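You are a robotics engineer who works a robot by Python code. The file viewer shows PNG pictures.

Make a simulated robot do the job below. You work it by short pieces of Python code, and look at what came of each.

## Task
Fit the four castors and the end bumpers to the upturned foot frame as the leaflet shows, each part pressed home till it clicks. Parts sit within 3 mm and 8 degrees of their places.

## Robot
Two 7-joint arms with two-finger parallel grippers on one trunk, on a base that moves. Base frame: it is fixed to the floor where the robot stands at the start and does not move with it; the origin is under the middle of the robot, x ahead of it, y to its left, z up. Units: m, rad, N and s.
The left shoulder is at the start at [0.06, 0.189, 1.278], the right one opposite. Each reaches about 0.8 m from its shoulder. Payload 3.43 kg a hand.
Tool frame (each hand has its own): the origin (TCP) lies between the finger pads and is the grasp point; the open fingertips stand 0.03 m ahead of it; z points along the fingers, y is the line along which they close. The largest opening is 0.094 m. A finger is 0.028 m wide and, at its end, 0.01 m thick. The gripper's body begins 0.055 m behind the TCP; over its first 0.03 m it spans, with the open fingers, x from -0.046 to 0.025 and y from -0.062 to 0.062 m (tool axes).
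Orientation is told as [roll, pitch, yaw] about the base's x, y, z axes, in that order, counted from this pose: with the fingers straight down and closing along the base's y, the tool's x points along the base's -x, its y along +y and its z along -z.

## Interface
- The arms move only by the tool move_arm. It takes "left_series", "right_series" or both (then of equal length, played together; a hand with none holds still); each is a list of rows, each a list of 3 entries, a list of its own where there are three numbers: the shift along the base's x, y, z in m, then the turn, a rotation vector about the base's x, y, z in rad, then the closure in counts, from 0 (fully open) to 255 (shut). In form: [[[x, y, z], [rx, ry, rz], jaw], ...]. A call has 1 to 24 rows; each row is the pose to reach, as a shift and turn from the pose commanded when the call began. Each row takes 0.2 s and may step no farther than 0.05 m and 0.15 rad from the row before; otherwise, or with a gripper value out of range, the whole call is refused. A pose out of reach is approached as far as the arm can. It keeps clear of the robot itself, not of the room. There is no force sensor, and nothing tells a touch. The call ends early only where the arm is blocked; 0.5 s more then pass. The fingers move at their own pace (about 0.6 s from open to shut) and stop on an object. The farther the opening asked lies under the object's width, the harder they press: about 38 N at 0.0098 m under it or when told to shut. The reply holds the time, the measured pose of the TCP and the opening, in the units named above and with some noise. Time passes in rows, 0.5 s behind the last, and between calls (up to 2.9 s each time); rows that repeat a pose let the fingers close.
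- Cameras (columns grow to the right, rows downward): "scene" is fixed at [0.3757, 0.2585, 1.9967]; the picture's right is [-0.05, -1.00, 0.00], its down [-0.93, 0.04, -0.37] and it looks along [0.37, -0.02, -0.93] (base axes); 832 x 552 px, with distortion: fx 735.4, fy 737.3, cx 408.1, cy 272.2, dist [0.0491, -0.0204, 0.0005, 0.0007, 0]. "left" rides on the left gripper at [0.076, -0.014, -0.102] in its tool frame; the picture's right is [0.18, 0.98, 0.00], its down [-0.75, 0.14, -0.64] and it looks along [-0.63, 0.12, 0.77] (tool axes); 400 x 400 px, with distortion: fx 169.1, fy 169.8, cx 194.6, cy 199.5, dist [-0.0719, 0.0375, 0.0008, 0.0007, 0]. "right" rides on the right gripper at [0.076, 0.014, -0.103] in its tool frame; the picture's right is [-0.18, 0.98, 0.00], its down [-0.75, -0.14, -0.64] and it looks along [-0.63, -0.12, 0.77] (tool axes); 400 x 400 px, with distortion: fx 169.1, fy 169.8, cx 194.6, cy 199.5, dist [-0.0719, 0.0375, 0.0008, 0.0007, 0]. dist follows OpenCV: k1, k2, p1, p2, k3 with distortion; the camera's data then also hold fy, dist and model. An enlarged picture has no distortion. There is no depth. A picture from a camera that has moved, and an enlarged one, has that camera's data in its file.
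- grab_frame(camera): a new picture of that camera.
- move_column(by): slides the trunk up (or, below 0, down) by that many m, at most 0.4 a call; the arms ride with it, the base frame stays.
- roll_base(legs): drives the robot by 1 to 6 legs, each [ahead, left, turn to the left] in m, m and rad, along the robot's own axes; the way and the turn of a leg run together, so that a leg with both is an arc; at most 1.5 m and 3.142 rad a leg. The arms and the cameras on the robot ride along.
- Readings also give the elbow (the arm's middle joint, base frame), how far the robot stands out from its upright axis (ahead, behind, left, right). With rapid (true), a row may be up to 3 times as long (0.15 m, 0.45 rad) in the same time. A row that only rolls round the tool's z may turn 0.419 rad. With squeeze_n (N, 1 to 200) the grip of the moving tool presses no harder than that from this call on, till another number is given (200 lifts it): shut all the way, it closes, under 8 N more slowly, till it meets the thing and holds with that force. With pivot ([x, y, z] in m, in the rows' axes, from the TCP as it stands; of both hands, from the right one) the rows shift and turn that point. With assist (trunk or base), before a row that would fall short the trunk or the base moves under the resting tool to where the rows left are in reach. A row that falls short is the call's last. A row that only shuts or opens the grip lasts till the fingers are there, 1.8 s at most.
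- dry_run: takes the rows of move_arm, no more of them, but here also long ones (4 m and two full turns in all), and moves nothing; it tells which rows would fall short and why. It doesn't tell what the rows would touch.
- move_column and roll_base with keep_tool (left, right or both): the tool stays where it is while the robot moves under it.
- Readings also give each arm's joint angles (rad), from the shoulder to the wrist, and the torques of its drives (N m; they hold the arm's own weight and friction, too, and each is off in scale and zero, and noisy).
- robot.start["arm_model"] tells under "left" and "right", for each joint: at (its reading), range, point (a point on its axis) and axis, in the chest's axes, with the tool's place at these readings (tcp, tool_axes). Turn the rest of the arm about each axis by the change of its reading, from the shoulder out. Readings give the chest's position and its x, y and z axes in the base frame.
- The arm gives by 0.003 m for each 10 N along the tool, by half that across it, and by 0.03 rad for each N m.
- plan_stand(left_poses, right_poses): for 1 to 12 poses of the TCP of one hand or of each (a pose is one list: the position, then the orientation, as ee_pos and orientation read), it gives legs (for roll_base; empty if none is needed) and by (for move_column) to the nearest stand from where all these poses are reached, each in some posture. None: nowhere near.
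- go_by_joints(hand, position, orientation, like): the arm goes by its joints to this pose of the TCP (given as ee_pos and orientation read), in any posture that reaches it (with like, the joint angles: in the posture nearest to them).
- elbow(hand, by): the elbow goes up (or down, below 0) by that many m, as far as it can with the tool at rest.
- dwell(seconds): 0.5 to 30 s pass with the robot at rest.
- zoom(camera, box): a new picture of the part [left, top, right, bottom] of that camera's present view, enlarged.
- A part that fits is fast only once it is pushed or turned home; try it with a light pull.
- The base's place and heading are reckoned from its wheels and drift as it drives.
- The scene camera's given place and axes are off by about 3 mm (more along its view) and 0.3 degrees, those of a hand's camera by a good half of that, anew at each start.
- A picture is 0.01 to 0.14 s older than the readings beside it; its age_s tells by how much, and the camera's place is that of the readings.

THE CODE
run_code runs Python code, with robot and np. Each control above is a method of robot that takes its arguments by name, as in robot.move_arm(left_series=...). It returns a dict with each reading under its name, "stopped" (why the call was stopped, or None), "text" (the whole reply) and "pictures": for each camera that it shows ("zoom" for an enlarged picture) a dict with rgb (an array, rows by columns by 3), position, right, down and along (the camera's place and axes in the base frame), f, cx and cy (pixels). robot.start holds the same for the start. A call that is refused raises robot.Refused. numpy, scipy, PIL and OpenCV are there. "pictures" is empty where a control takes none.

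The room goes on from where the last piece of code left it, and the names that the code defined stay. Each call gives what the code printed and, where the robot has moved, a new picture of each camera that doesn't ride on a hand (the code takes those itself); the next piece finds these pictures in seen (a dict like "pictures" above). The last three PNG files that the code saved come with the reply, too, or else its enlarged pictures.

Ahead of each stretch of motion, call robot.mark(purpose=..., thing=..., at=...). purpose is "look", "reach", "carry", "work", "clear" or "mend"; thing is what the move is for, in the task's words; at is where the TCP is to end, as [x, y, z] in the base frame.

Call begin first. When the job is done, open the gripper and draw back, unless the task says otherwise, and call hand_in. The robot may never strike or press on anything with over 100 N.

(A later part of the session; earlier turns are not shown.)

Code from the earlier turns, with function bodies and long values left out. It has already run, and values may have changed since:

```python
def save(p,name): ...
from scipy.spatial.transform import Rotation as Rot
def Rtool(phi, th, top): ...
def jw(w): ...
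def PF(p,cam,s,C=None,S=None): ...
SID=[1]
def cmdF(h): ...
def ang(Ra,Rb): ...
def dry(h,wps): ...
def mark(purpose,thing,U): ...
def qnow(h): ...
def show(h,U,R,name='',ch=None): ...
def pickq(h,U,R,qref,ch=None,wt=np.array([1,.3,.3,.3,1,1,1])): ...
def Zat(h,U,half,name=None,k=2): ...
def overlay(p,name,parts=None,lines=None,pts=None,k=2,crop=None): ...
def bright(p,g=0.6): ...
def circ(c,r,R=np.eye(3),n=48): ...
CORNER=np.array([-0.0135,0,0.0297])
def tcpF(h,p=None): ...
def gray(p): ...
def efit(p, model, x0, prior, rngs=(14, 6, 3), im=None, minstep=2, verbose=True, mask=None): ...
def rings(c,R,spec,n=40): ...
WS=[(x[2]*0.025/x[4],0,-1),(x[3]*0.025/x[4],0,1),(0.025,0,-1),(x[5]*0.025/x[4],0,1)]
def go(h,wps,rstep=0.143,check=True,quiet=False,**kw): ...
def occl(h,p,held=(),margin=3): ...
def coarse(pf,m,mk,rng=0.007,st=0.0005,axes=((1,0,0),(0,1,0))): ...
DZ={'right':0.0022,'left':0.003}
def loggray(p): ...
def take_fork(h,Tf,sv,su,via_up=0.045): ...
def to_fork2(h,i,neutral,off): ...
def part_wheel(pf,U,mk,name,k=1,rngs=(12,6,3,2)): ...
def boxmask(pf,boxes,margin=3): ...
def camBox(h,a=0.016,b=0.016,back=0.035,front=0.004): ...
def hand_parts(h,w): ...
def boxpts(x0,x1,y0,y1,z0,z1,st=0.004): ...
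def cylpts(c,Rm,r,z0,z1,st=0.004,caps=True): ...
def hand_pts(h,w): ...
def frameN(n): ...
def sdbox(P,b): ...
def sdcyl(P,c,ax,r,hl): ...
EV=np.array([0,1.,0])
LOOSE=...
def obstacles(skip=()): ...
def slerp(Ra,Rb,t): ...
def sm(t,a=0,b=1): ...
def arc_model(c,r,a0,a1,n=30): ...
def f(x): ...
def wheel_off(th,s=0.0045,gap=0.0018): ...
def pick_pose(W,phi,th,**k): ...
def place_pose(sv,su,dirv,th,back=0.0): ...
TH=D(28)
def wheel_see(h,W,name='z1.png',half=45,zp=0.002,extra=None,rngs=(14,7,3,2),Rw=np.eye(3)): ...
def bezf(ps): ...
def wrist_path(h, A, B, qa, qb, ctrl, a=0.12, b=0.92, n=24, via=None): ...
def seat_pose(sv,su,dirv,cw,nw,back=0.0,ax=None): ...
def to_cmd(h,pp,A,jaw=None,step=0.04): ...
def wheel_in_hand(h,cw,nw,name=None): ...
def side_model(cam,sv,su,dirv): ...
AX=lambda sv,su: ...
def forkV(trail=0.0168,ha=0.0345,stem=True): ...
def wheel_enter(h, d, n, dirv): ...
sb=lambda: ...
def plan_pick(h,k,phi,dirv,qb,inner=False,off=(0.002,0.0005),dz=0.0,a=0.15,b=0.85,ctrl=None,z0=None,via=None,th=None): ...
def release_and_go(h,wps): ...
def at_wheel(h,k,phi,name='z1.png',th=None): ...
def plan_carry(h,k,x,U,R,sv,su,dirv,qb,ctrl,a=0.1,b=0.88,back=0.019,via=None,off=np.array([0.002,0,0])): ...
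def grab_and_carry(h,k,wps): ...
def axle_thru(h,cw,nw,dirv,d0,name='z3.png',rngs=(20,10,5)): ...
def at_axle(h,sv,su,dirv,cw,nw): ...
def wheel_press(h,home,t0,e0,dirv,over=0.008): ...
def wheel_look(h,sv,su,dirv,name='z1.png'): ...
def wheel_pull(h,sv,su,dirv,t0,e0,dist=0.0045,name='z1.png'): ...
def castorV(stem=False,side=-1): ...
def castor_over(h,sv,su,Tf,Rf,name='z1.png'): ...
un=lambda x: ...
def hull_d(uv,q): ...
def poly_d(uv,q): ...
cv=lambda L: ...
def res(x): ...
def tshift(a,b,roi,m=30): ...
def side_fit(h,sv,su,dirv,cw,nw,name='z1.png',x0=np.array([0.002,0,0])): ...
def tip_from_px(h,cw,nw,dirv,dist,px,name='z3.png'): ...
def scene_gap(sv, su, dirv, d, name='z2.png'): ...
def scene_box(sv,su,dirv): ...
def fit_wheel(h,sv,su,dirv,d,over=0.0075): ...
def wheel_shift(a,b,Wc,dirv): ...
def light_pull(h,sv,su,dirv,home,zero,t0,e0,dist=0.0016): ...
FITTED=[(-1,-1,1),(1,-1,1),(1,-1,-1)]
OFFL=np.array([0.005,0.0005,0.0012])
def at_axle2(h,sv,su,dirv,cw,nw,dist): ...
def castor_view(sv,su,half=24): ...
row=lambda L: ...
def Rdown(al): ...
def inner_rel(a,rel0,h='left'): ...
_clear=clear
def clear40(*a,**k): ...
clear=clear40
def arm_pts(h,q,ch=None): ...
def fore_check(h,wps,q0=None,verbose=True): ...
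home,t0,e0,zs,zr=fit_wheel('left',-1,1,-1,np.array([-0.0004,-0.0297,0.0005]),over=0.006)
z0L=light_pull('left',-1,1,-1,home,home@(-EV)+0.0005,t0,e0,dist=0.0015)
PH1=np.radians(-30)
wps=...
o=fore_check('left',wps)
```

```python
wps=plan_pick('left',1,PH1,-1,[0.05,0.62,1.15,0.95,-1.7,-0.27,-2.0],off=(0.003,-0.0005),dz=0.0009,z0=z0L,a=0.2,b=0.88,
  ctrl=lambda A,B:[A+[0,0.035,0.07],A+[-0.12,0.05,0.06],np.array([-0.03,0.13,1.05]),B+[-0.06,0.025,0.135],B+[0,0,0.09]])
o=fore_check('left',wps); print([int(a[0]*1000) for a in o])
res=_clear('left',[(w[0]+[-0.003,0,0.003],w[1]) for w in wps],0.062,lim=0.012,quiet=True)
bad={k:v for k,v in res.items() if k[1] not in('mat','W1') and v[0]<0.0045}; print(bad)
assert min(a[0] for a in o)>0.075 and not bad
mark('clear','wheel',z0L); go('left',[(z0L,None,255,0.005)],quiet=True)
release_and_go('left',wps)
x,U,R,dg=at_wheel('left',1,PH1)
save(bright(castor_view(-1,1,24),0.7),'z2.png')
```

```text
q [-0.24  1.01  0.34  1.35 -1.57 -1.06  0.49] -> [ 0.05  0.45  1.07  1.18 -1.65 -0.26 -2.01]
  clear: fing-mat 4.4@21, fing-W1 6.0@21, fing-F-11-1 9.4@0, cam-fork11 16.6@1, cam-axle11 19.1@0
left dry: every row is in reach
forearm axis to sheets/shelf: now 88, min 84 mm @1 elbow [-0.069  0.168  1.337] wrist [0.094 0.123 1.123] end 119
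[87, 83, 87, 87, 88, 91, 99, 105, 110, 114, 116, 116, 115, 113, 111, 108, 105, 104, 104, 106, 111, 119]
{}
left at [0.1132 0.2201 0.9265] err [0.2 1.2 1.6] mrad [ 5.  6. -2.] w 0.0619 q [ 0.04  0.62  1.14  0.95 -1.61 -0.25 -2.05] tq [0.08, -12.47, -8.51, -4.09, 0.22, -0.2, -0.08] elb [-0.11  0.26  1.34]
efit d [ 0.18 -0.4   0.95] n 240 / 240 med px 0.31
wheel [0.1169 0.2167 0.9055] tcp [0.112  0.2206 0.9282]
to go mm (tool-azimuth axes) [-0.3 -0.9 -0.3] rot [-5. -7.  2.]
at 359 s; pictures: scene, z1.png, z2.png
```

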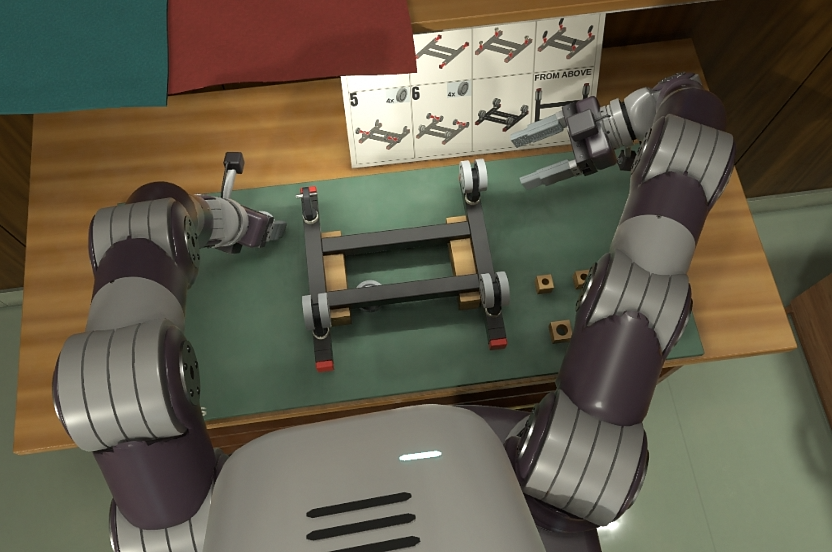

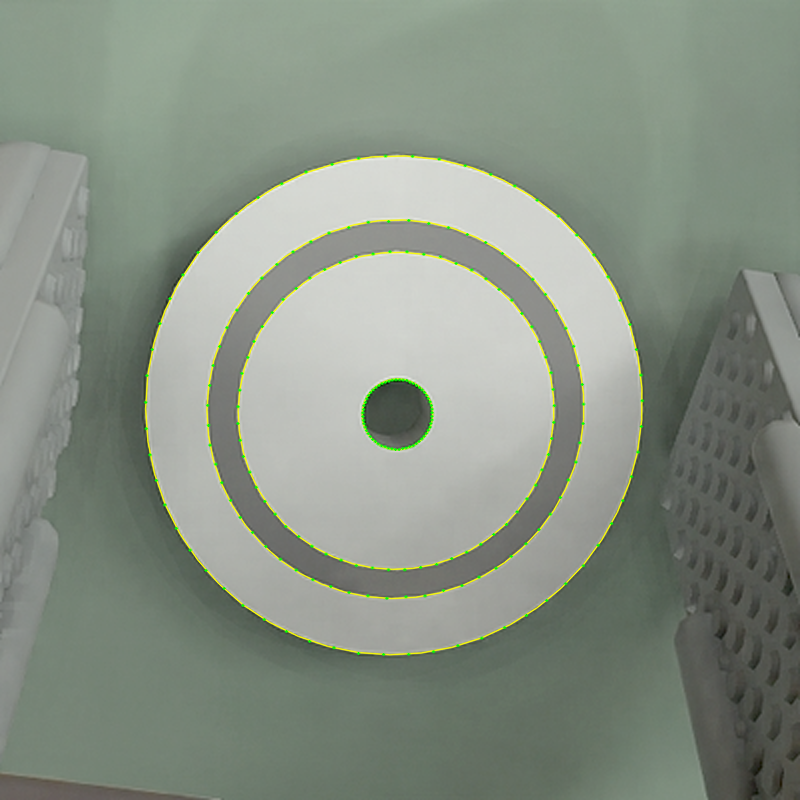

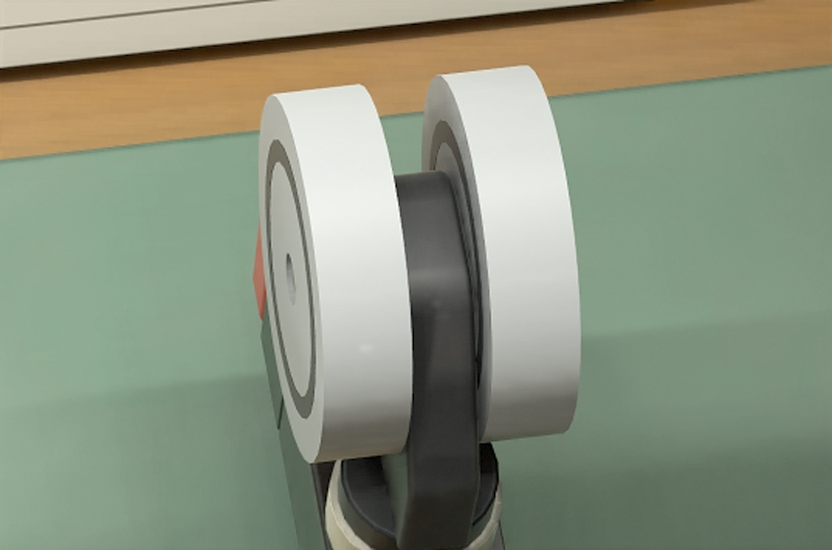

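```python
wps,cwL,nwL=plan_carry('left',1,x,U,R,1,1,-1,[0.2,1.17,.33,1.1,-2.02,-1.22,.56],lambda A,B:[A+[0,0,0.07],A+[-0.04,0.02,0.09],B+[-0.035,0.04,0.015],B+[0,0.02,0.0]],a=0.12,b=0.86,back=0.019,off=OFFL)
o=fore_check('left',wps); print([int(a[0]*1000) for a in o]); print(np.round([w[0] for w in wps[::2]],3))
```

```text
q [ 0.05  0.52  1.08  1.1  -1.68 -0.26 -1.98] -> [ 0.28  1.22  0.34  0.99 -2.07 -1.32  0.58]
  clear: wheel-axle11 6.5@27, wheel-sock11 13.6@27, wheel-mat 14.0@0, fing-mat 16.6@0, wheel-fork11 18.5@27, wheel-rail1 20.7@27, fing-fork11 21.1@27
left dry: every row is in reach
forearm axis to sheets/shelf: now 126, min 87 mm @20 elbow [-0.063  0.34   1.345] wrist [0.077 0.384 1.115] end 104
[126, 121, 117, 114, 112, 110, 108, 107, 106, 105, 104, 103, 103, 102, 100, 99, 97, 95, 93, 90, 86, 90, 95, 100, 105, 104, 104, 104]
[[0.112 0.219 0.938]
 [0.109 0.221 0.96 ]
 [0.104 0.223 0.974]
 [0.099 0.225 0.985]
 [0.095 0.227 0.993]
 [0.093 0.227 0.998]
 [0.091 0.227 1.001]
 [0.092 0.226 1.002]
 [0.094 0.223 1.002]
 [0.097 0.219 1.001]
 [0.102 0.215 0.999]
 [0.107 0.209 0.996]
 [0.112 0.203 0.994]
 [0.116 0.194 0.992]]
at 359 s; pictures: scene
```

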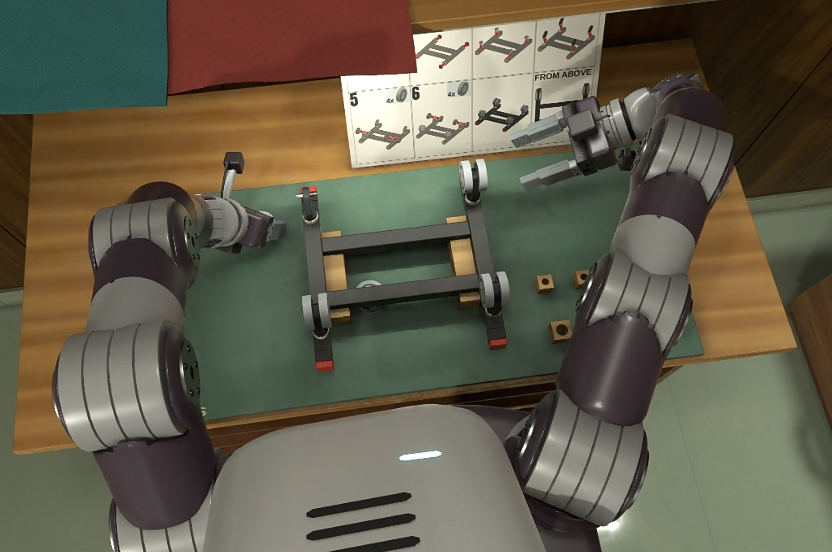

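```python
grab_and_carry('left',1,wps)
cwL,nwL,d,d2,n=at_axle2('left',1,1,-1,cwL,nwL,0.0305)
```

```text
width 0.048
left at [0.116  0.1908 0.9935] err [-0.8  1.1  1.6] mrad [-0. -1. -2.] w 0.048 q [ 0.25  1.28  0.22  1.08 -2.04 -1.3   0.56] tq [0.31, -15.17, -8.42, -3.41, 0.58, -0.89, -0.03] elb [-0.06  0.33  1.3 ]
efit d [ 0.37 -0.02 -0.84 -5.16] n 162 / 180 med px 0.36
efit d [-0.02 -0.25] n 131 / 139 med px 0.18
frame shift [ 2.5  0.  -0.8] axle-wheel [ -0.2 -35.7  -1. ] wheel axis [-0.002 -1.     0.006]
efit d [0.4  0.21] n 36 / 90 med px 0.30
axle-wheel through the hole [  0.17 -30.5   -0.75]
px per mm along v in the scene zoom [-7.1458  0.8448]
at 365 s; pictures: scene, z1.png, z3.png, z2.png
```

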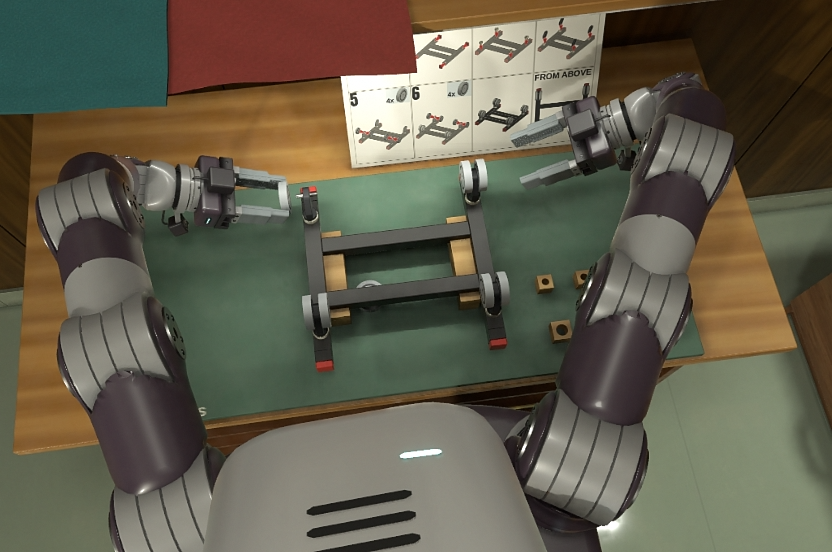

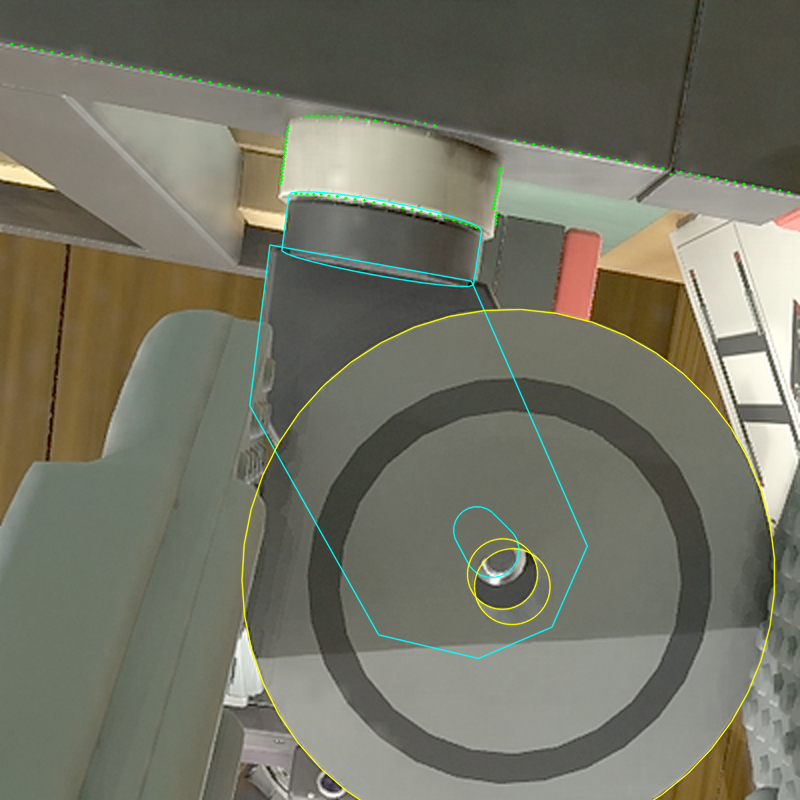

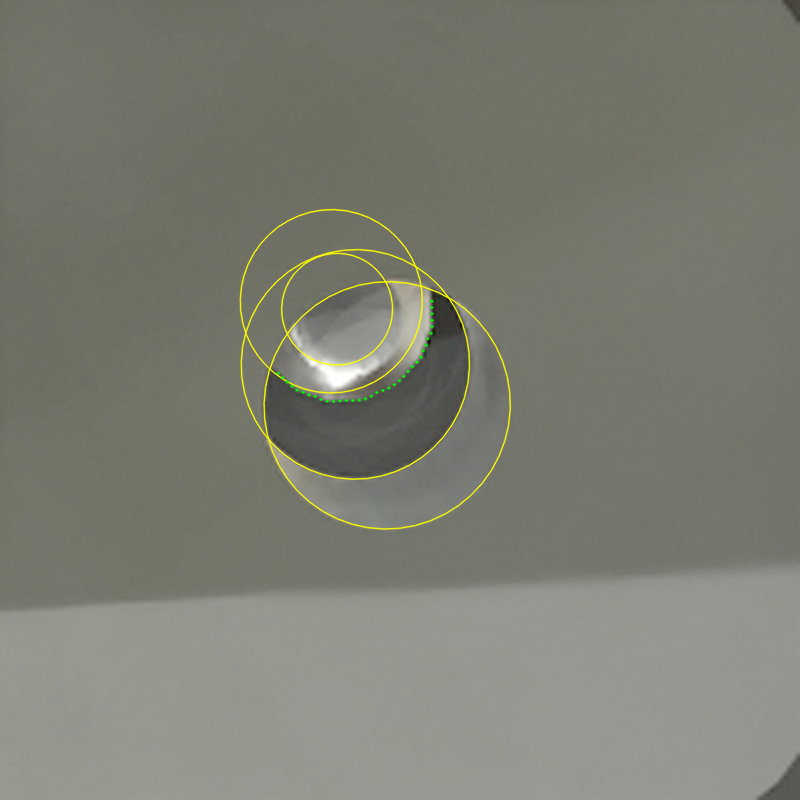

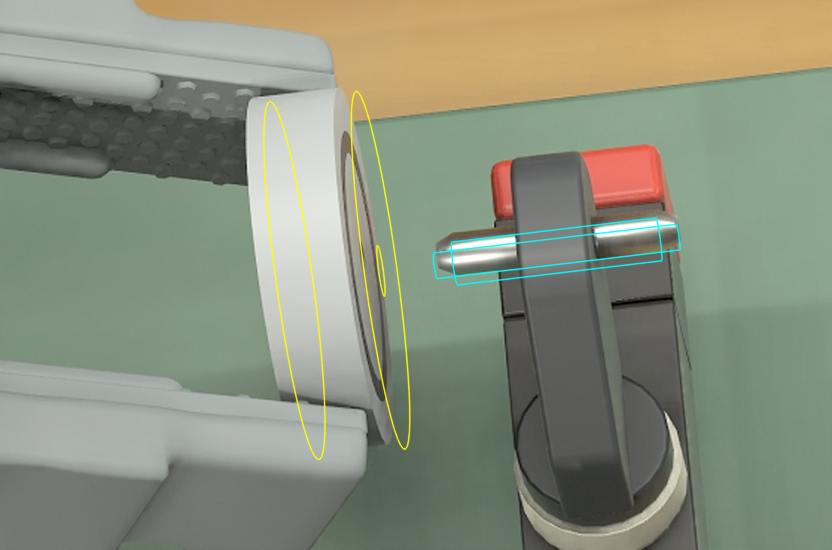

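```python
d2=axle_thru('left',cwL,nwL,-1,np.array([0.0002,-0.0329,-0.0008]),name=None)
assert abs(d2[0])<0.002 and abs(d2[2])<0.002
home,t0,e0,zs,zr=fit_wheel('left',1,1,-1,d2,over=0.0055)
```

```text
efit d [0.21 0.29] n 36 / 90 med px 0.21
axle-wheel through the hole [  0.41 -32.9   -0.51]
left at [0.116  0.1753 0.9915] err [-1.2  1.4  0.2] mrad [-0. -2. -1.] w 0.048 q [ 0.22  1.26  0.23  1.1  -2.01 -1.28  0.56] tq [-0.12, -15.69, -8.69, -3.45, 0.62, -0.9, -0.06] elb [-0.05  0.32  1.3 ]
force by hand ~ [ 0.3 -0.7  0.2]
lag [-0.4  0.3 -1.5]
left at [0.1168 0.1692 0.9922] err [-0.4  6.8  0.9] mrad [ 2. -2. -5.] w 0.048 q [ 0.2   1.26  0.23  1.1  -2.   -1.26  0.56] tq [-5.46, -15.49, -8.15, -2.73, 1.37, -2.14, 0.0] elb [-0.05  0.32  1.3 ]
force by hand ~ [ -0.4 -11.6   1.6]
lag [ 0.6  5.6 -0. ]
wheel moved [ 0.69 -7.01  0.  ] zero by scene 1.0 by reading -0.1 (mm past home)
at 367 s; pictures: scene, z1.png, z2.png
```

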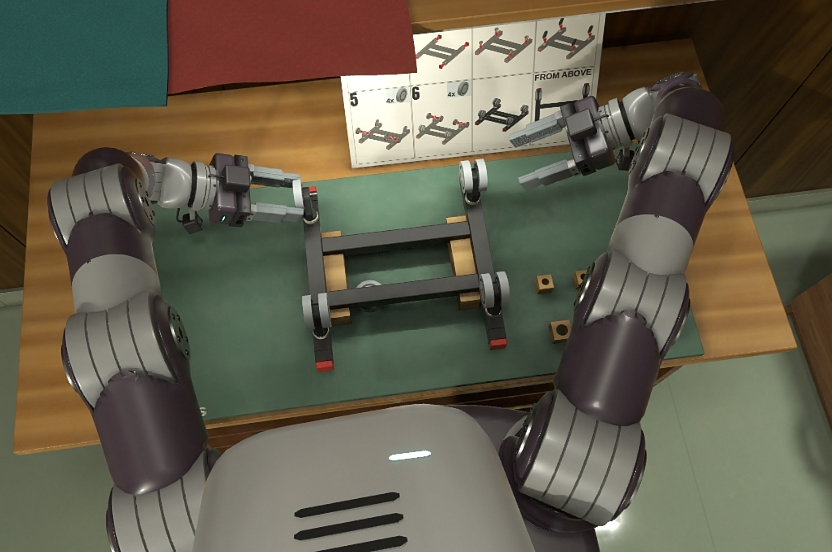

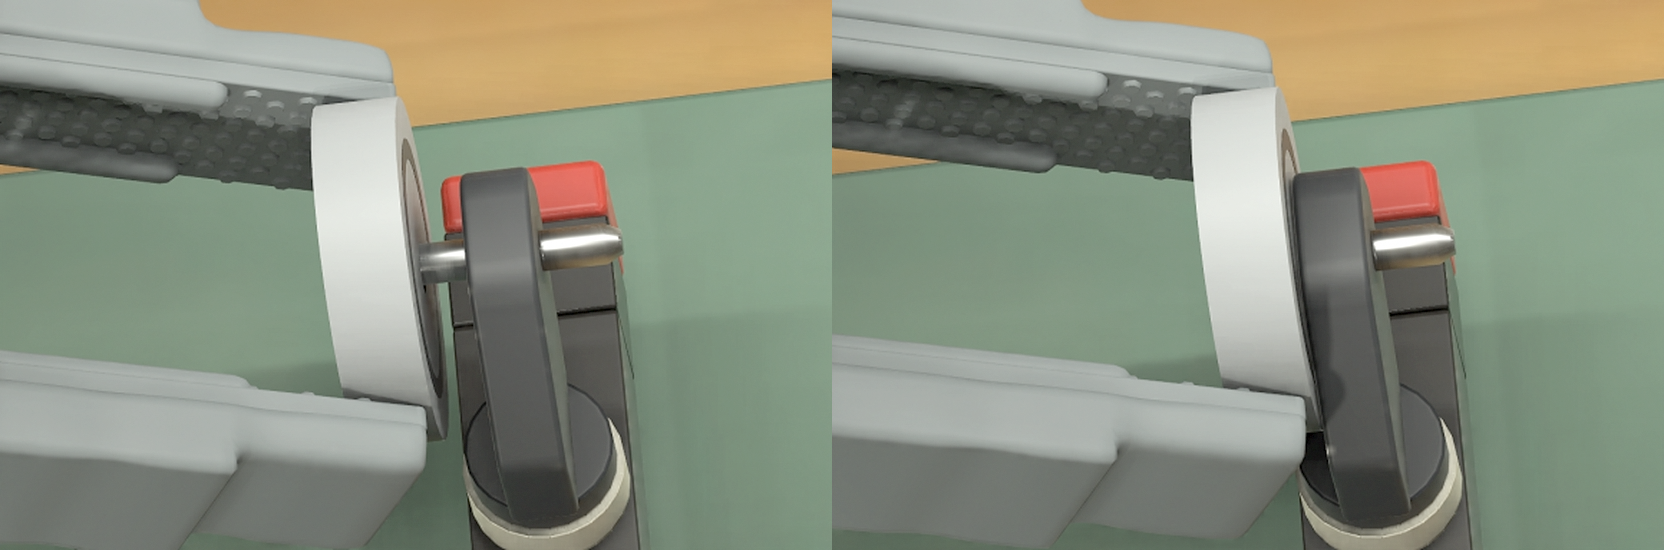

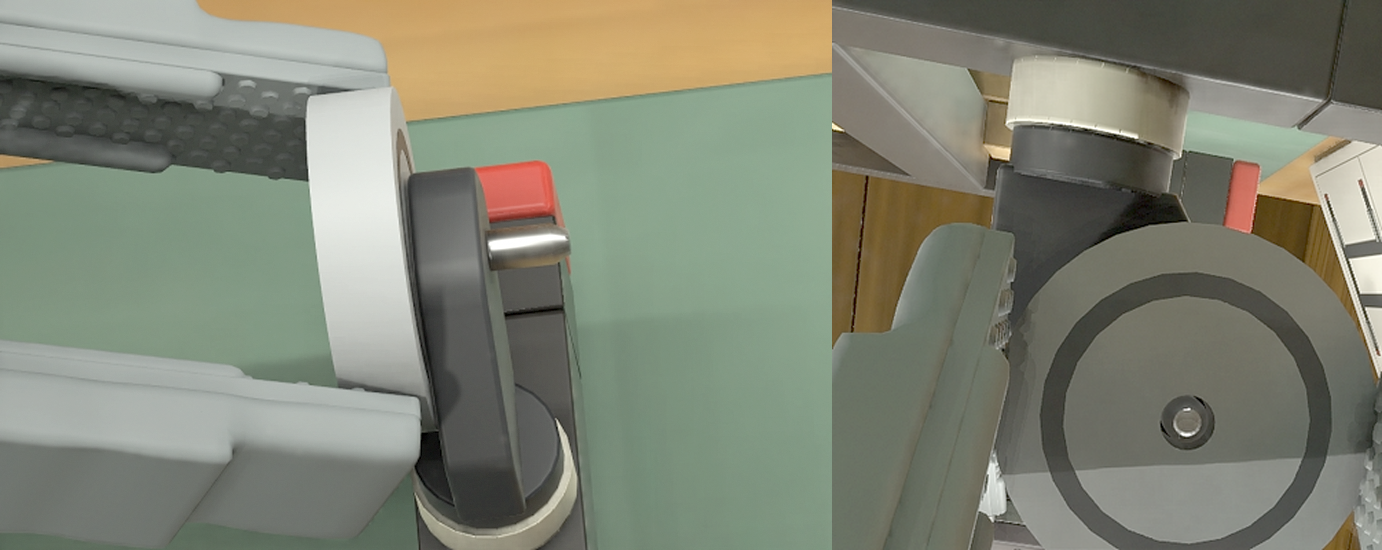

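```python
z0L=light_pull('left',1,1,-1,home,home@(-EV)+0.0003,t0,e0,dist=0.0015)
```

```text
force by hand ~ [-1.8  1.8 -0.6]
lag [ 0.5 -1.  -0.1] wheel moved [-0.01  0.1   0.  ] socket shift in hand picture px [ 0.2  -0.01]
at 367 s; pictures: scene, z1.png
```

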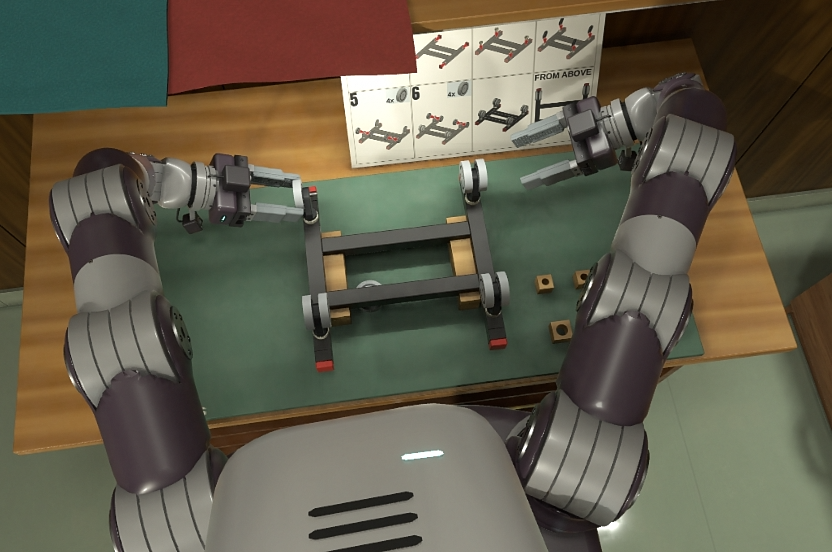

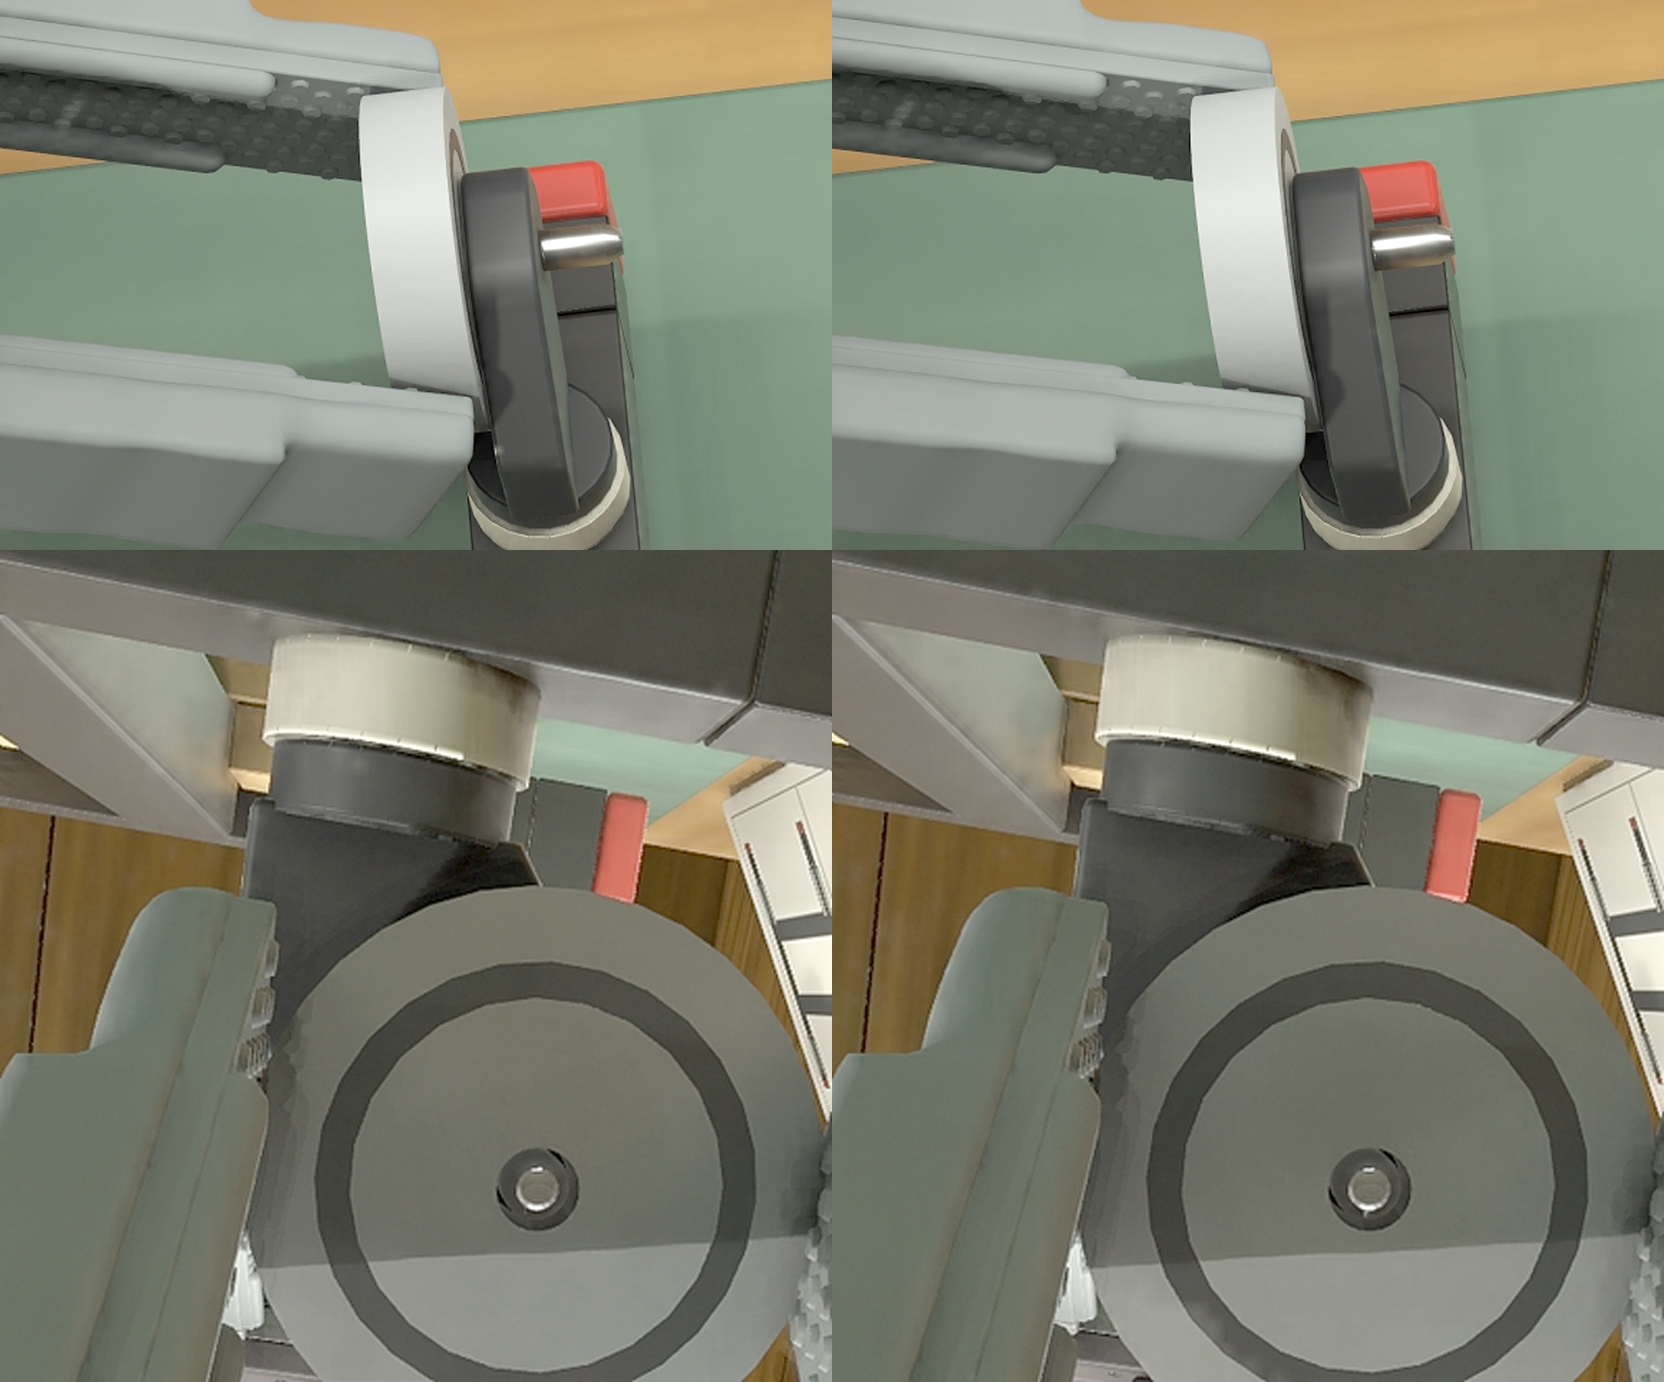

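```python
FITTED.append((1,1,-1))
h='left'; Uc,Rc=cmdF(h); Pw=z0L+[-0.04,0.07,0.04]
pos=bezf([z0L,z0L+[0,0.055,0.012],Pw]); wps=[(pos(t),Rc,jw(0.062+0.032*t),0.025) for t in np.linspace(0,1,7)[1:]]
clear(h,[(U+[-0.005,0,0.002],R) for U,R,_,_ in wps],0.062); o=fore_check(h,wps); r=dry(h,[w[:2] for w in wps]); assert 'every row' in r['text']
mark('clear','wheel',Pw); go(h,[(z0L,None,255,0.005)],quiet=True); go(h,[(None,None,jw(0.062))],quiet=True); go(h,wps)
ps=Zat('scene',[-0.01,0.06,0.905],45); pf=PF(ps,'scene',None); W=np.r_[LOOSE[5],0.9047]
L=[circ(W,r) for r,_,_ in WS]+[np.array([[-0.072,0.088,z],[0.072,0.088,z]]) for z in(0.891,0.92)]+[np.array([[u,-0.1,z],[u,0.12,z]]) for u,z in((-0.0325,0.945),(0.0325,0.945),(0.0325,0.92))]
overlay(bright(pf,0.6),'z1.png',lines=L,k=2); save(bright(castor_view(1,1,24),0.7),'z2.png')
```

```text
clear: fing-F11-1 6.8@0, fing-fork11 16.9@0
forearm axis to sheets/shelf: now 93, min 91 mm @2 elbow [-0.064  0.34   1.31 ] wrist [0.107 0.394 1.105] end 97
left dry: every row is in reach
left at [0.0748 0.2401 1.0324] err [-2.4  2.6  1.1] mrad [-1.  1. -3.] w 0.0942 q [ 0.37  1.08  0.28  1.27 -2.12 -1.32  0.48] tq [0.16, -14.61, -8.6, -3.32, 0.46, -1.0, -0.03] elb [-0.08  0.36  1.35]
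at 370 s; pictures: scene, z1.png, z2.png
```

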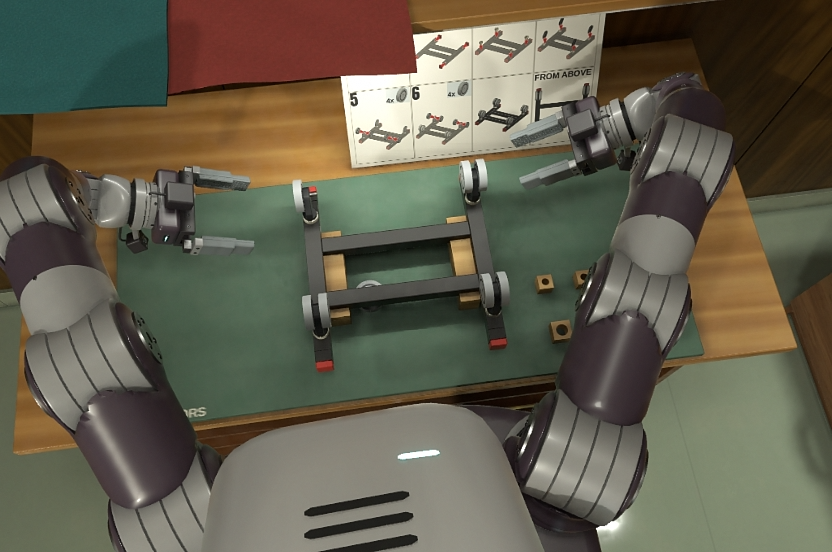

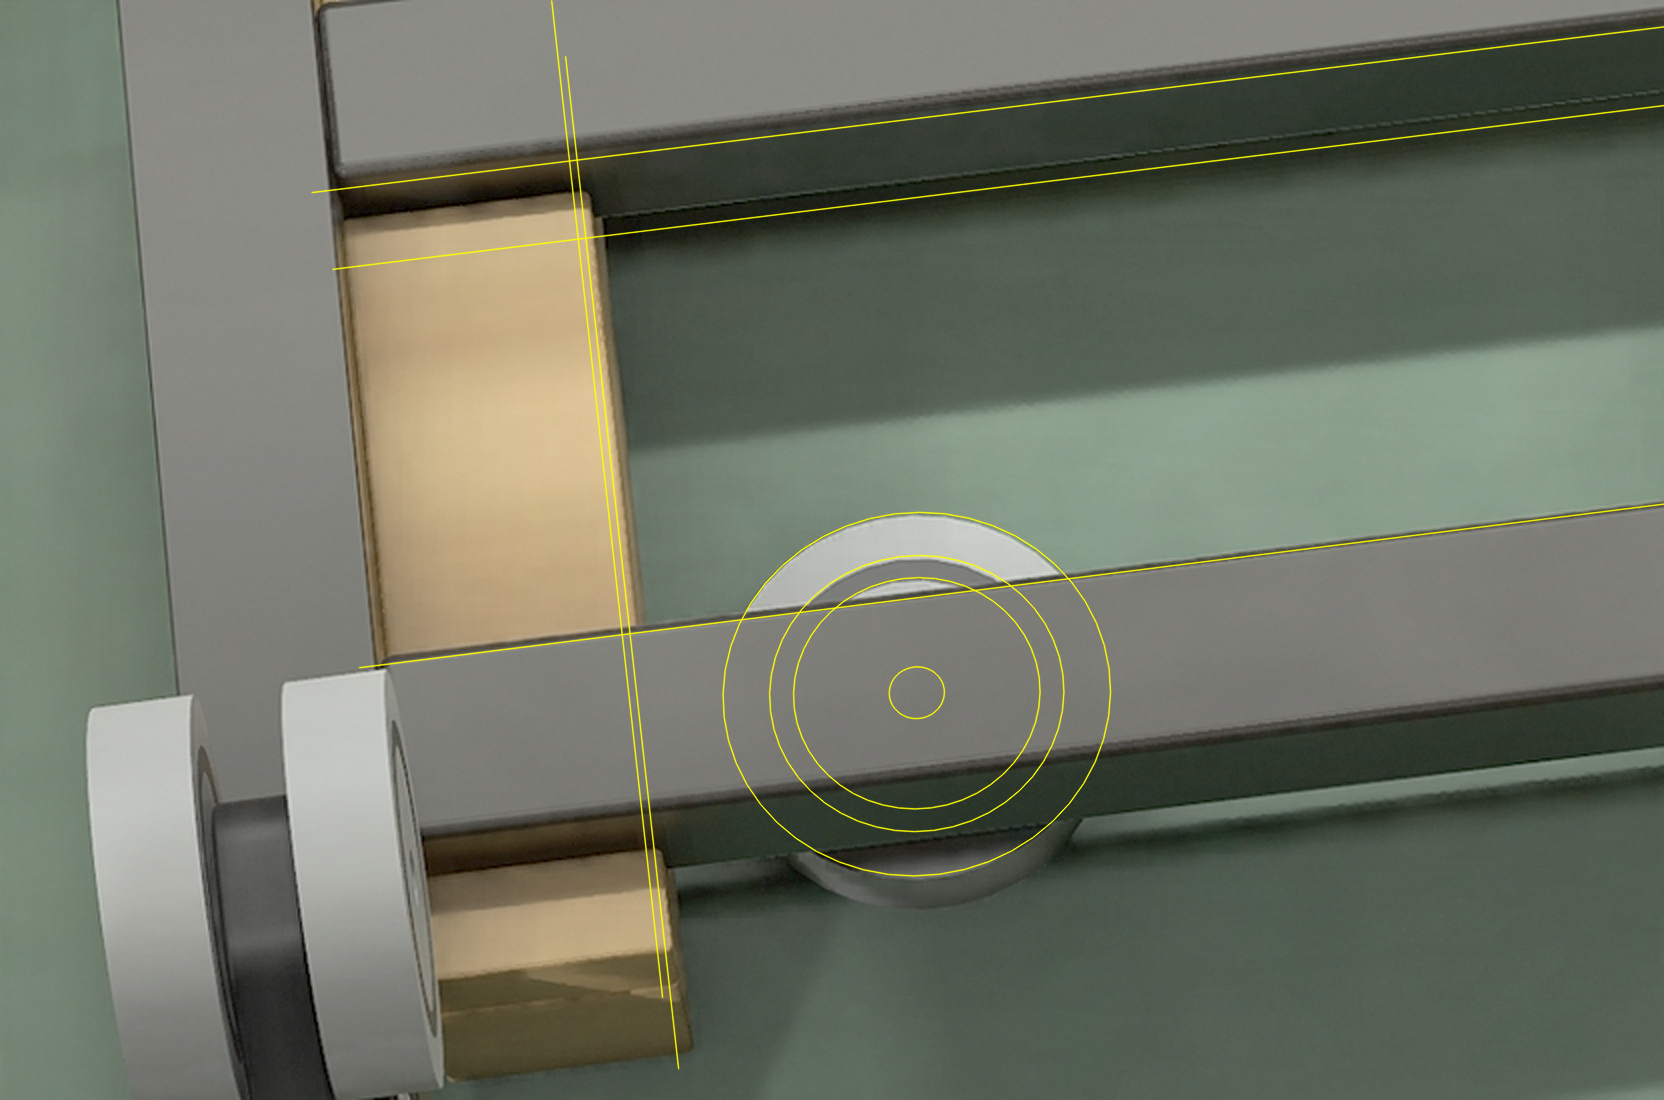

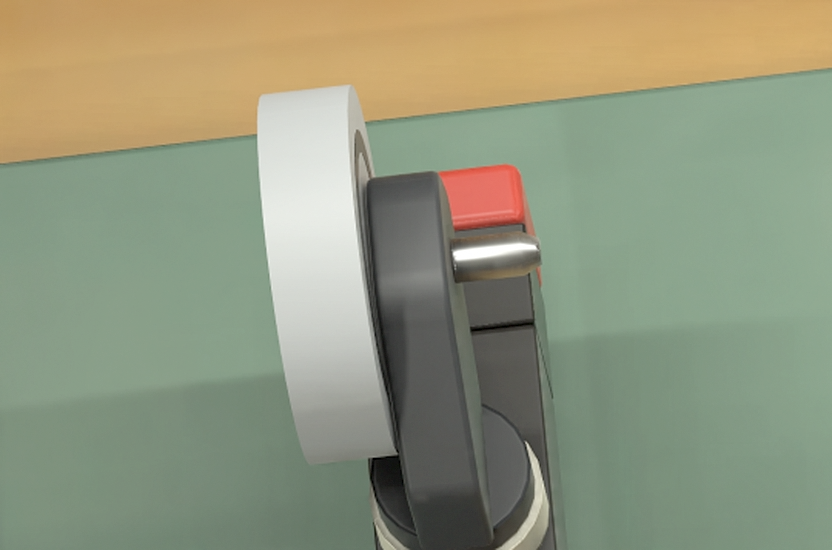

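```python
LOOSE[5]=(-0.0305,0.0517)
_obs=obstacles
def obstacles(skip=()):
    O=_obs(skip)
    for n,b in (('bar-1',(-0.057,-0.0318,-0.12,0.12,0.92,0.945)),('bar1',(0.034,0.0592,-0.12,0.12,0.92,0.945)),('block1',(-0.072,0.072,0.086,0.116,0.89,0.92)),('key1',(-0.031,0.033,0.087,0.116,0.89,0.929)),('key-1',(-0.031,0.033,-0.116,-0.087,0.89,0.929))):
        O[n]=lambda P,b=b:sdbox(P,b)
    return {k:v for k,v in O.items() if k not in skip}
print(CORNER)
def chord_pose(W,psi,th,c,far=True,zlow=0.8942):
    R=Rtool(-psi,-th,True) if far else Rtool(np.pi-psi,th,True)
    dx=np.array([np.cos(psi),-np.sin(psi),0]); s=-1 if far else 1
    lead=np.array([s*0.014,0,0.030]); trail=np.array([-s*0.014,0,0.030])
    U=np.r_[W[:2],0]+dx*c-R@lead; U[2]=zlow-(R@trail)[2]; return U,R
for psi in (15,18,21,24):
    for c in (0.011,0.013,0.015):
        U,R=chord_pose(np.array(LOOSE[5]),np.radians(psi),np.radians(12),c); w=2*np.sqrt(0.025**2-c*c)
        r=_clear('right',[(U,R)],w+0.005,lim=0.02,quiet=True)
        print(psi,c,'w %.1f'%(w*1000),{k[1]:round(v[0]*1000,1) for k,v in r.items() if k[1] in('bar-1','block1','key1','bar1')})
for nm,(U,R) in (('mir',pick_pose(np.array([-0.003,0.0,0.9047]),np.radians(176),np.radians(25))),('orig',pick_pose(np.array([0.004,0.02,0.9047]),np.radians(-5),np.radians(25))),('chord',chord_pose(np.array(LOOSE[5]),np.radians(20),np.radians(12),0.013))):
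    print(nm); q0=np.array([-0.3,0.9,0.5,1.2,0.2,0.8,0.3]) if nm=='mir' else np.array([-0.5,0.66,0.82,1.6,-2.3,0.35,-0.3]) if nm=='orig' else np.array([-0.37,0.77,0.84,1.04,0.22,0.66,-2.61])
    o=fore_check('right',[(U+[0,0,dz],R) for dz in(0,0.03,0.06)],q0); print([int(a[0]*1000) for a in o],np.round(o[-1][4],2))
```

```text
[-0.0135  0.      0.0297]
15 0.011 w 44.9 {'bar-1': np.float64(5.5), 'bar1': np.float64(6.3), 'block1': np.float64(-1.4), 'key1': np.float64(-0.4)}
15 0.013 w 42.7 {'bar-1': np.float64(7.5), 'bar1': np.float64(4.6), 'block1': np.float64(0.1), 'key1': np.float64(1.1)}
15 0.015 w 40.0 {'bar-1': np.float64(9.7), 'bar1': np.float64(3.1), 'block1': np.float64(1.9), 'key1': np.float64(2.9)}
18 0.011 w 44.9 {'bar-1': np.float64(3.2), 'bar1': np.float64(5.0), 'block1': np.float64(-0.1), 'key1': np.float64(0.9)}
18 0.013 w 42.7 {'bar-1': np.float64(5.5), 'bar1': np.float64(3.4), 'block1': np.float64(1.6), 'key1': np.float64(2.6)}
18 0.015 w 40.0 {'bar-1': np.float64(7.6), 'bar1': np.float64(2.1), 'block1': np.float64(3.4), 'key1': np.float64(4.4)}
21 0.011 w 44.9 {'bar-1': np.float64(1.0), 'bar1': np.float64(3.8), 'block1': np.float64(1.4), 'key1': np.float64(2.4)}
21 0.013 w 42.7 {'bar-1': np.float64(3.2), 'bar1': np.float64(2.4), 'block1': np.float64(3.1), 'key1': np.float64(4.1)}
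21 0.015 w 40.0 {'bar-1': np.float64(5.5), 'bar1': np.float64(1.3), 'block1': np.float64(5.0), 'key1': np.float64(6.0)}
24 0.011 w 44.9 {'bar-1': np.float64(-0.8), 'bar1': np.float64(2.9), 'block1': np.float64(2.9), 'key1': np.float64(3.9)}
24 0.013 w 42.7 {'bar-1': np.float64(0.9), 'bar1': np.float64(1.7), 'block1': np.float64(4.7), 'key1': np.float64(5.7)}
24 0.015 w 40.0 {'bar-1': np.float64(3.3), 'bar1': np.float64(0.6), 'block1': np.float64(6.7), 'key1': np.float64(7.7)}
mir
forearm axis to sheets/shelf: now 86, min 69 mm @1 elbow [-0.064 -0.048  1.367] wrist [ 0.088 -0.006  1.145] end 69
[85, 68] [-0.26  1.08  0.17  1.4   0.18  0.91  0.2 ]
orig
forearm axis to sheets/shelf: now 189, min 184 mm @2 elbow [-0.161 -0.015  1.434] wrist [-0.087  0.028  1.175] end 184
[189, 188, 184] [-0.52  0.4   0.87  1.67 -2.17  0.3  -0.38]
chord
forearm axis to sheets/shelf: now 115, min 85 mm @2 elbow [-0.117 -0.035  1.403] wrist [0.04  0.026 1.189] end 85
[115, 98, 85] [-0.37  0.62  0.74  1.24  0.21  0.71 -2.59]
at 370 s; pictures: none, as the robot has not moved
```

```python
bestc=[]
for th in (7,8.5,10,11.5):
  for psi in (18,19.5,21,22.5):
    for c in (0.012,0.013,0.014):
        U,R=chord_pose(np.array(LOOSE[5]),np.radians(psi),np.radians(th),c); w=2*np.sqrt(0.025**2-c*c)
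        r=_clear('right',[(U,R)],w+0.005,lim=0.02,quiet=True); dd={k[1]:round(float(v[0])*1000,1) for k,v in r.items() if k[1] in('bar-1','block1','key1','bar1') and k[0]=='fing'}
        bestc.append((min(dd.values()),th,psi,c,dd))
for c in (0.012,0.013,0.014):
    for b in sorted([b for b in bestc if b[3]==c],key=lambda b:-b[0])[:3]: print(b)
```

```text
(1.9, 11.5, 21, 0.012, {'bar-1': 1.9, 'bar1': 3.5, 'block1': 2.1, 'key1': 3.1})
(1.4, 10, 21, 0.012, {'bar-1': 1.4, 'bar1': 4.7, 'block1': 1.9, 'key1': 2.9})
(1.3, 8.5, 21, 0.012, {'bar-1': 1.3, 'bar1': 5.8, 'block1': 1.7, 'key1': 2.7})
(2.8, 11.5, 21, 0.013, {'bar-1': 3.0, 'bar1': 2.8, 'block1': 3.0, 'key1': 4.0})
(2.6, 10, 21, 0.013, {'bar-1': 2.6, 'bar1': 4.0, 'block1': 2.9, 'key1': 3.9})
(2.3, 8.5, 21, 0.013, {'bar-1': 2.3, 'bar1': 5.2, 'block1': 2.7, 'key1': 3.7})
(3.4, 8.5, 21, 0.014, {'bar-1': 3.4, 'bar1': 4.6, 'block1': 3.8, 'key1': 4.8})
(3.4, 10, 21, 0.014, {'bar-1': 3.8, 'bar1': 3.4, 'block1': 4.0, 'key1': 5.0})
(3.2, 10, 19.5, 0.014, {'bar-1': 4.9, 'bar1': 3.9, 'block1': 3.2, 'key1': 4.2})
at 370 s; pictures: none, as the robot has not moved
```

```python
PSI,THC,CC=np.radians(21),np.radians(10.5),0.013; WC=2*np.sqrt(0.025**2-CC**2); WO=WC+0.005
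h='right'; Uch,Rch=chord_pose(np.array(LOOSE[5]),PSI,THC,CC); offR=np.array([0.0015,0.0005,0])
Uc,Rc=cmdF(h); A=(Uc+[0,0,DZ[h]],Rc); B=(Uch-Rch[:,2]*0.042+[-0.002,0,0]+offR,Rch); print(Uch,B[0])
qb=pickq(h,*B,np.array([-0.37,0.77,0.84,1.04,0.22,0.66,-2.61]))
pp=wrist_path(h,A,B,qnow(h),qb,[A[0]+[-0.05,0.02,0.03],np.array([0.0,-0.10,1.06]),B[0]+[-0.005,-0.02,0.085],B[0]+[0.004,-0.002,0.055]],0.02,0.84,n=30)
clear(h,[(U-offR,R) for U,R in pp],WO)
n=len(pp); wps=[(U-[0,0,DZ[h]],R,jw(0.062+(WO-0.062)*min(1,(i+1)/12)),0.015 if i>=n-3 else 0.04) for i,(U,R) in enumerate(pp)]
o=fore_check(h,wps); print([int(a[0]*1000) for a in o]); r=dry(h,[w[:2] for w in wps[::-1][::2][::-1]])
print(np.round([np.r_[w[0],w[1][:,2],w[1][:,0]] for w in wps[::3]],2)); print('turn',sum(ang(a[1],b[1]) for a,b in zip([A]+pp[:-1],pp)),ang(A[1],B[1]))
```

```text
[-0.0004  0.0401  0.9262] [0.0062 0.0379 0.9675]
  q [ 0.54  1.23  0.23  0.9  -2.28 -1.57  0.65] -> [-0.34  0.73  0.41  1.51  0.2   0.64 -2.6 ]
  clear: fing-bar-1 6.4@30, fing-bar1 7.7@30, fing-key1 16.1@30, body-sheets 24.5@25
forearm axis to sheets/shelf: now 131, min 71 mm @27 elbow [-0.107 -0.038  1.429] wrist [0.042 0.016 1.207] end 88
[130, 131, 131, 152, 172, 189, 205, 216, 223, 227, 229, 229, 228, 214, 195, 177, 161, 148, 137, 130, 124, 118, 111, 103, 95, 87, 78, 71, 77, 84, 88]
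right dry: every row is in reach
[[ 0.1  -0.22  1.05 -0.    0.89 -0.46  0.   -0.46 -0.89]
 [ 0.09 -0.21  1.05  0.1   0.9  -0.42  0.02 -0.43 -0.9 ]
 [ 0.07 -0.19  1.06  0.37  0.83 -0.43  0.04 -0.47 -0.88]
 [ 0.05 -0.15  1.06  0.47  0.67 -0.57  0.08 -0.68 -0.73]
 [ 0.03 -0.12  1.06  0.45  0.5  -0.74  0.22 -0.87 -0.45]
 [ 0.02 -0.08  1.05  0.38  0.32 -0.87  0.45 -0.89 -0.13]
 [ 0.01 -0.04  1.05  0.31  0.16 -0.94  0.66 -0.75  0.09]
 [ 0.01 -0.01  1.03  0.2   0.03 -0.98  0.81 -0.57  0.15]
 [ 0.01  0.01  1.02  0.04 -0.02 -1.    0.9  -0.44  0.05]
 [ 0.01  0.03  1.   -0.17  0.07 -0.98  0.92 -0.35 -0.18]
 [ 0.01  0.04  0.97 -0.17  0.07 -0.98  0.92 -0.35 -0.18]]
turn 2.6408484050192973 1.4675031595524208
at 370 s; pictures: scene
```

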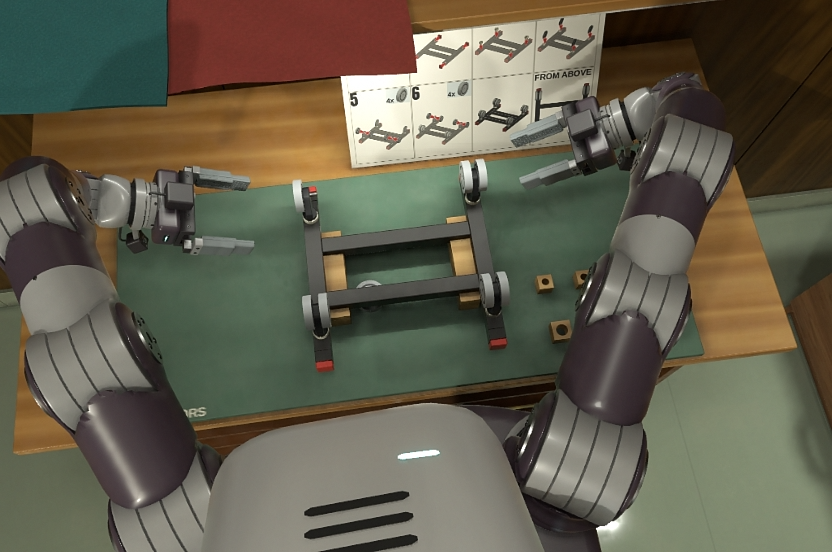

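```python
pp=wrist_path(h,A,B,qnow(h),qb,[A[0]+[-0.05,0.02,0.03],np.array([0.0,-0.10,1.05]),B[0]+[-0.006,-0.04,0.055],B[0]+[0.002,-0.008,0.042]],0.02,0.88,n=30)
res=clear(h,[(U-offR,R) for U,R in pp],WO)
n=len(pp); wps=[(U-[0,0,DZ[h]],R,jw(0.062+(WO-0.062)*min(1,(i+1)/12)),0.012 if i>=n-3 else 0.04) for i,(U,R) in enumerate(pp)]
o=fore_check(h,wps); r=dry(h,[w[:2] for w in wps[::-1][::2][::-1]])
assert 'every row' in r['text'] and min(a[0] for a in o)>0.075 and min(v[0] for v in res.values())>0.005
mark('reach','wheel',wps[-1][0]); go(h,wps)
def see5(W0,name='z1.png',half=60):
    p=Zat(h,np.array(W0)+[0.02,-0.005,0.015],half); pf=PF(p,h,SID[0]); U,R=tcpF(h,p); mk=occl(h,p)
    bm=boxmask(pf,[(-0.057,-0.030,-0.12,0.12,0.92,0.946),(0.032,0.061,-0.12,0.12,0.92,0.946)],4); m=lambda q:mk(q)&bm(q)
    W=np.array(W0)+coarse(pf,rings(W0,np.eye(3),WS,n=40),m,rng=0.008,st=0.001)
    x=efit(pf,lambda x:rings(x,np.eye(3),WS,n=60),W,[.004,.004,.001],rngs=(7,3,2),mask=m,im=loggray(pf),minstep=1.5)
    d=x-np.r_[LOOSE[5],0.9047] if np.linalg.norm(x[:2]-LOOSE[5])<0.005 else np.array([0.002,0,0])
    L=[circ(x,r) for r,_,_ in WS]+[np.array([[u,0.086,z] for u in np.linspace(-0.032,0.034,9)])+d for z in(0.892,0.92,0.929)]+[np.array([[u,v,z] for v in np.linspace(-0.05,0.12,12)])+d for u,z in((-0.0318,0.945),(-0.0318,0.92),(0.034,0.945))]
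    overlay(bright(pf,0.55),name,lines=L,pts=efit.pts,k=3); print('wheel',x,'tcp',U); return x,U,R
x,U,R=see5(np.r_[LOOSE[5],0.9047]+[0.002,0,0])
Ug_,Rg_=chord_pose(x,PSI,THC,CC,zlow=x[2]-0.0105); print('to go',np.round((Ug_-U)*1000,1),'along axis would be',np.round(Rch[:,2]*42,1),'rot',np.round(Rot.from_matrix(Rg_@R.T).as_rotvec()*1000))
```

```text
q [ 0.54  1.23  0.23  0.9  -2.28 -1.57  0.65] -> [-0.34  0.82  0.3   1.58  0.21  0.59 -2.61]
  clear: fing-bar-1 6.4@31, fing-bar1 7.7@31, fing-key1 16.1@31, body-sheets 40.0@26
forearm axis to sheets/shelf: now 131, min 78 mm @28 elbow [-0.097 -0.034  1.421] wrist [0.041 0.016 1.191] end 88
right dry: every row is in reach
right at [0.0063 0.04   0.9675] err [0.1 2.1 2.2] mrad [-3.  7.  1.] w 0.0475 q [-0.36  1.12 -0.14  1.79  0.24  0.52 -2.63] tq [0.78, -15.72, -6.87, -2.39, 0.05, 0.12, -0.08] elb [-0.08 -0.02  1.41]
efit d [ 0.85 -0.06  1.  ] n 183 / 240 med px 0.36
wheel [-0.0286  0.0516  0.9057] tcp [0.0044 0.0398 0.9696]
to go [ -2.9   0.3 -42.4] along axis would be [ -7.1   2.7 -41.3] rot [  6. -10.  -2.]
at 375 s; pictures: scene, z1.png
```

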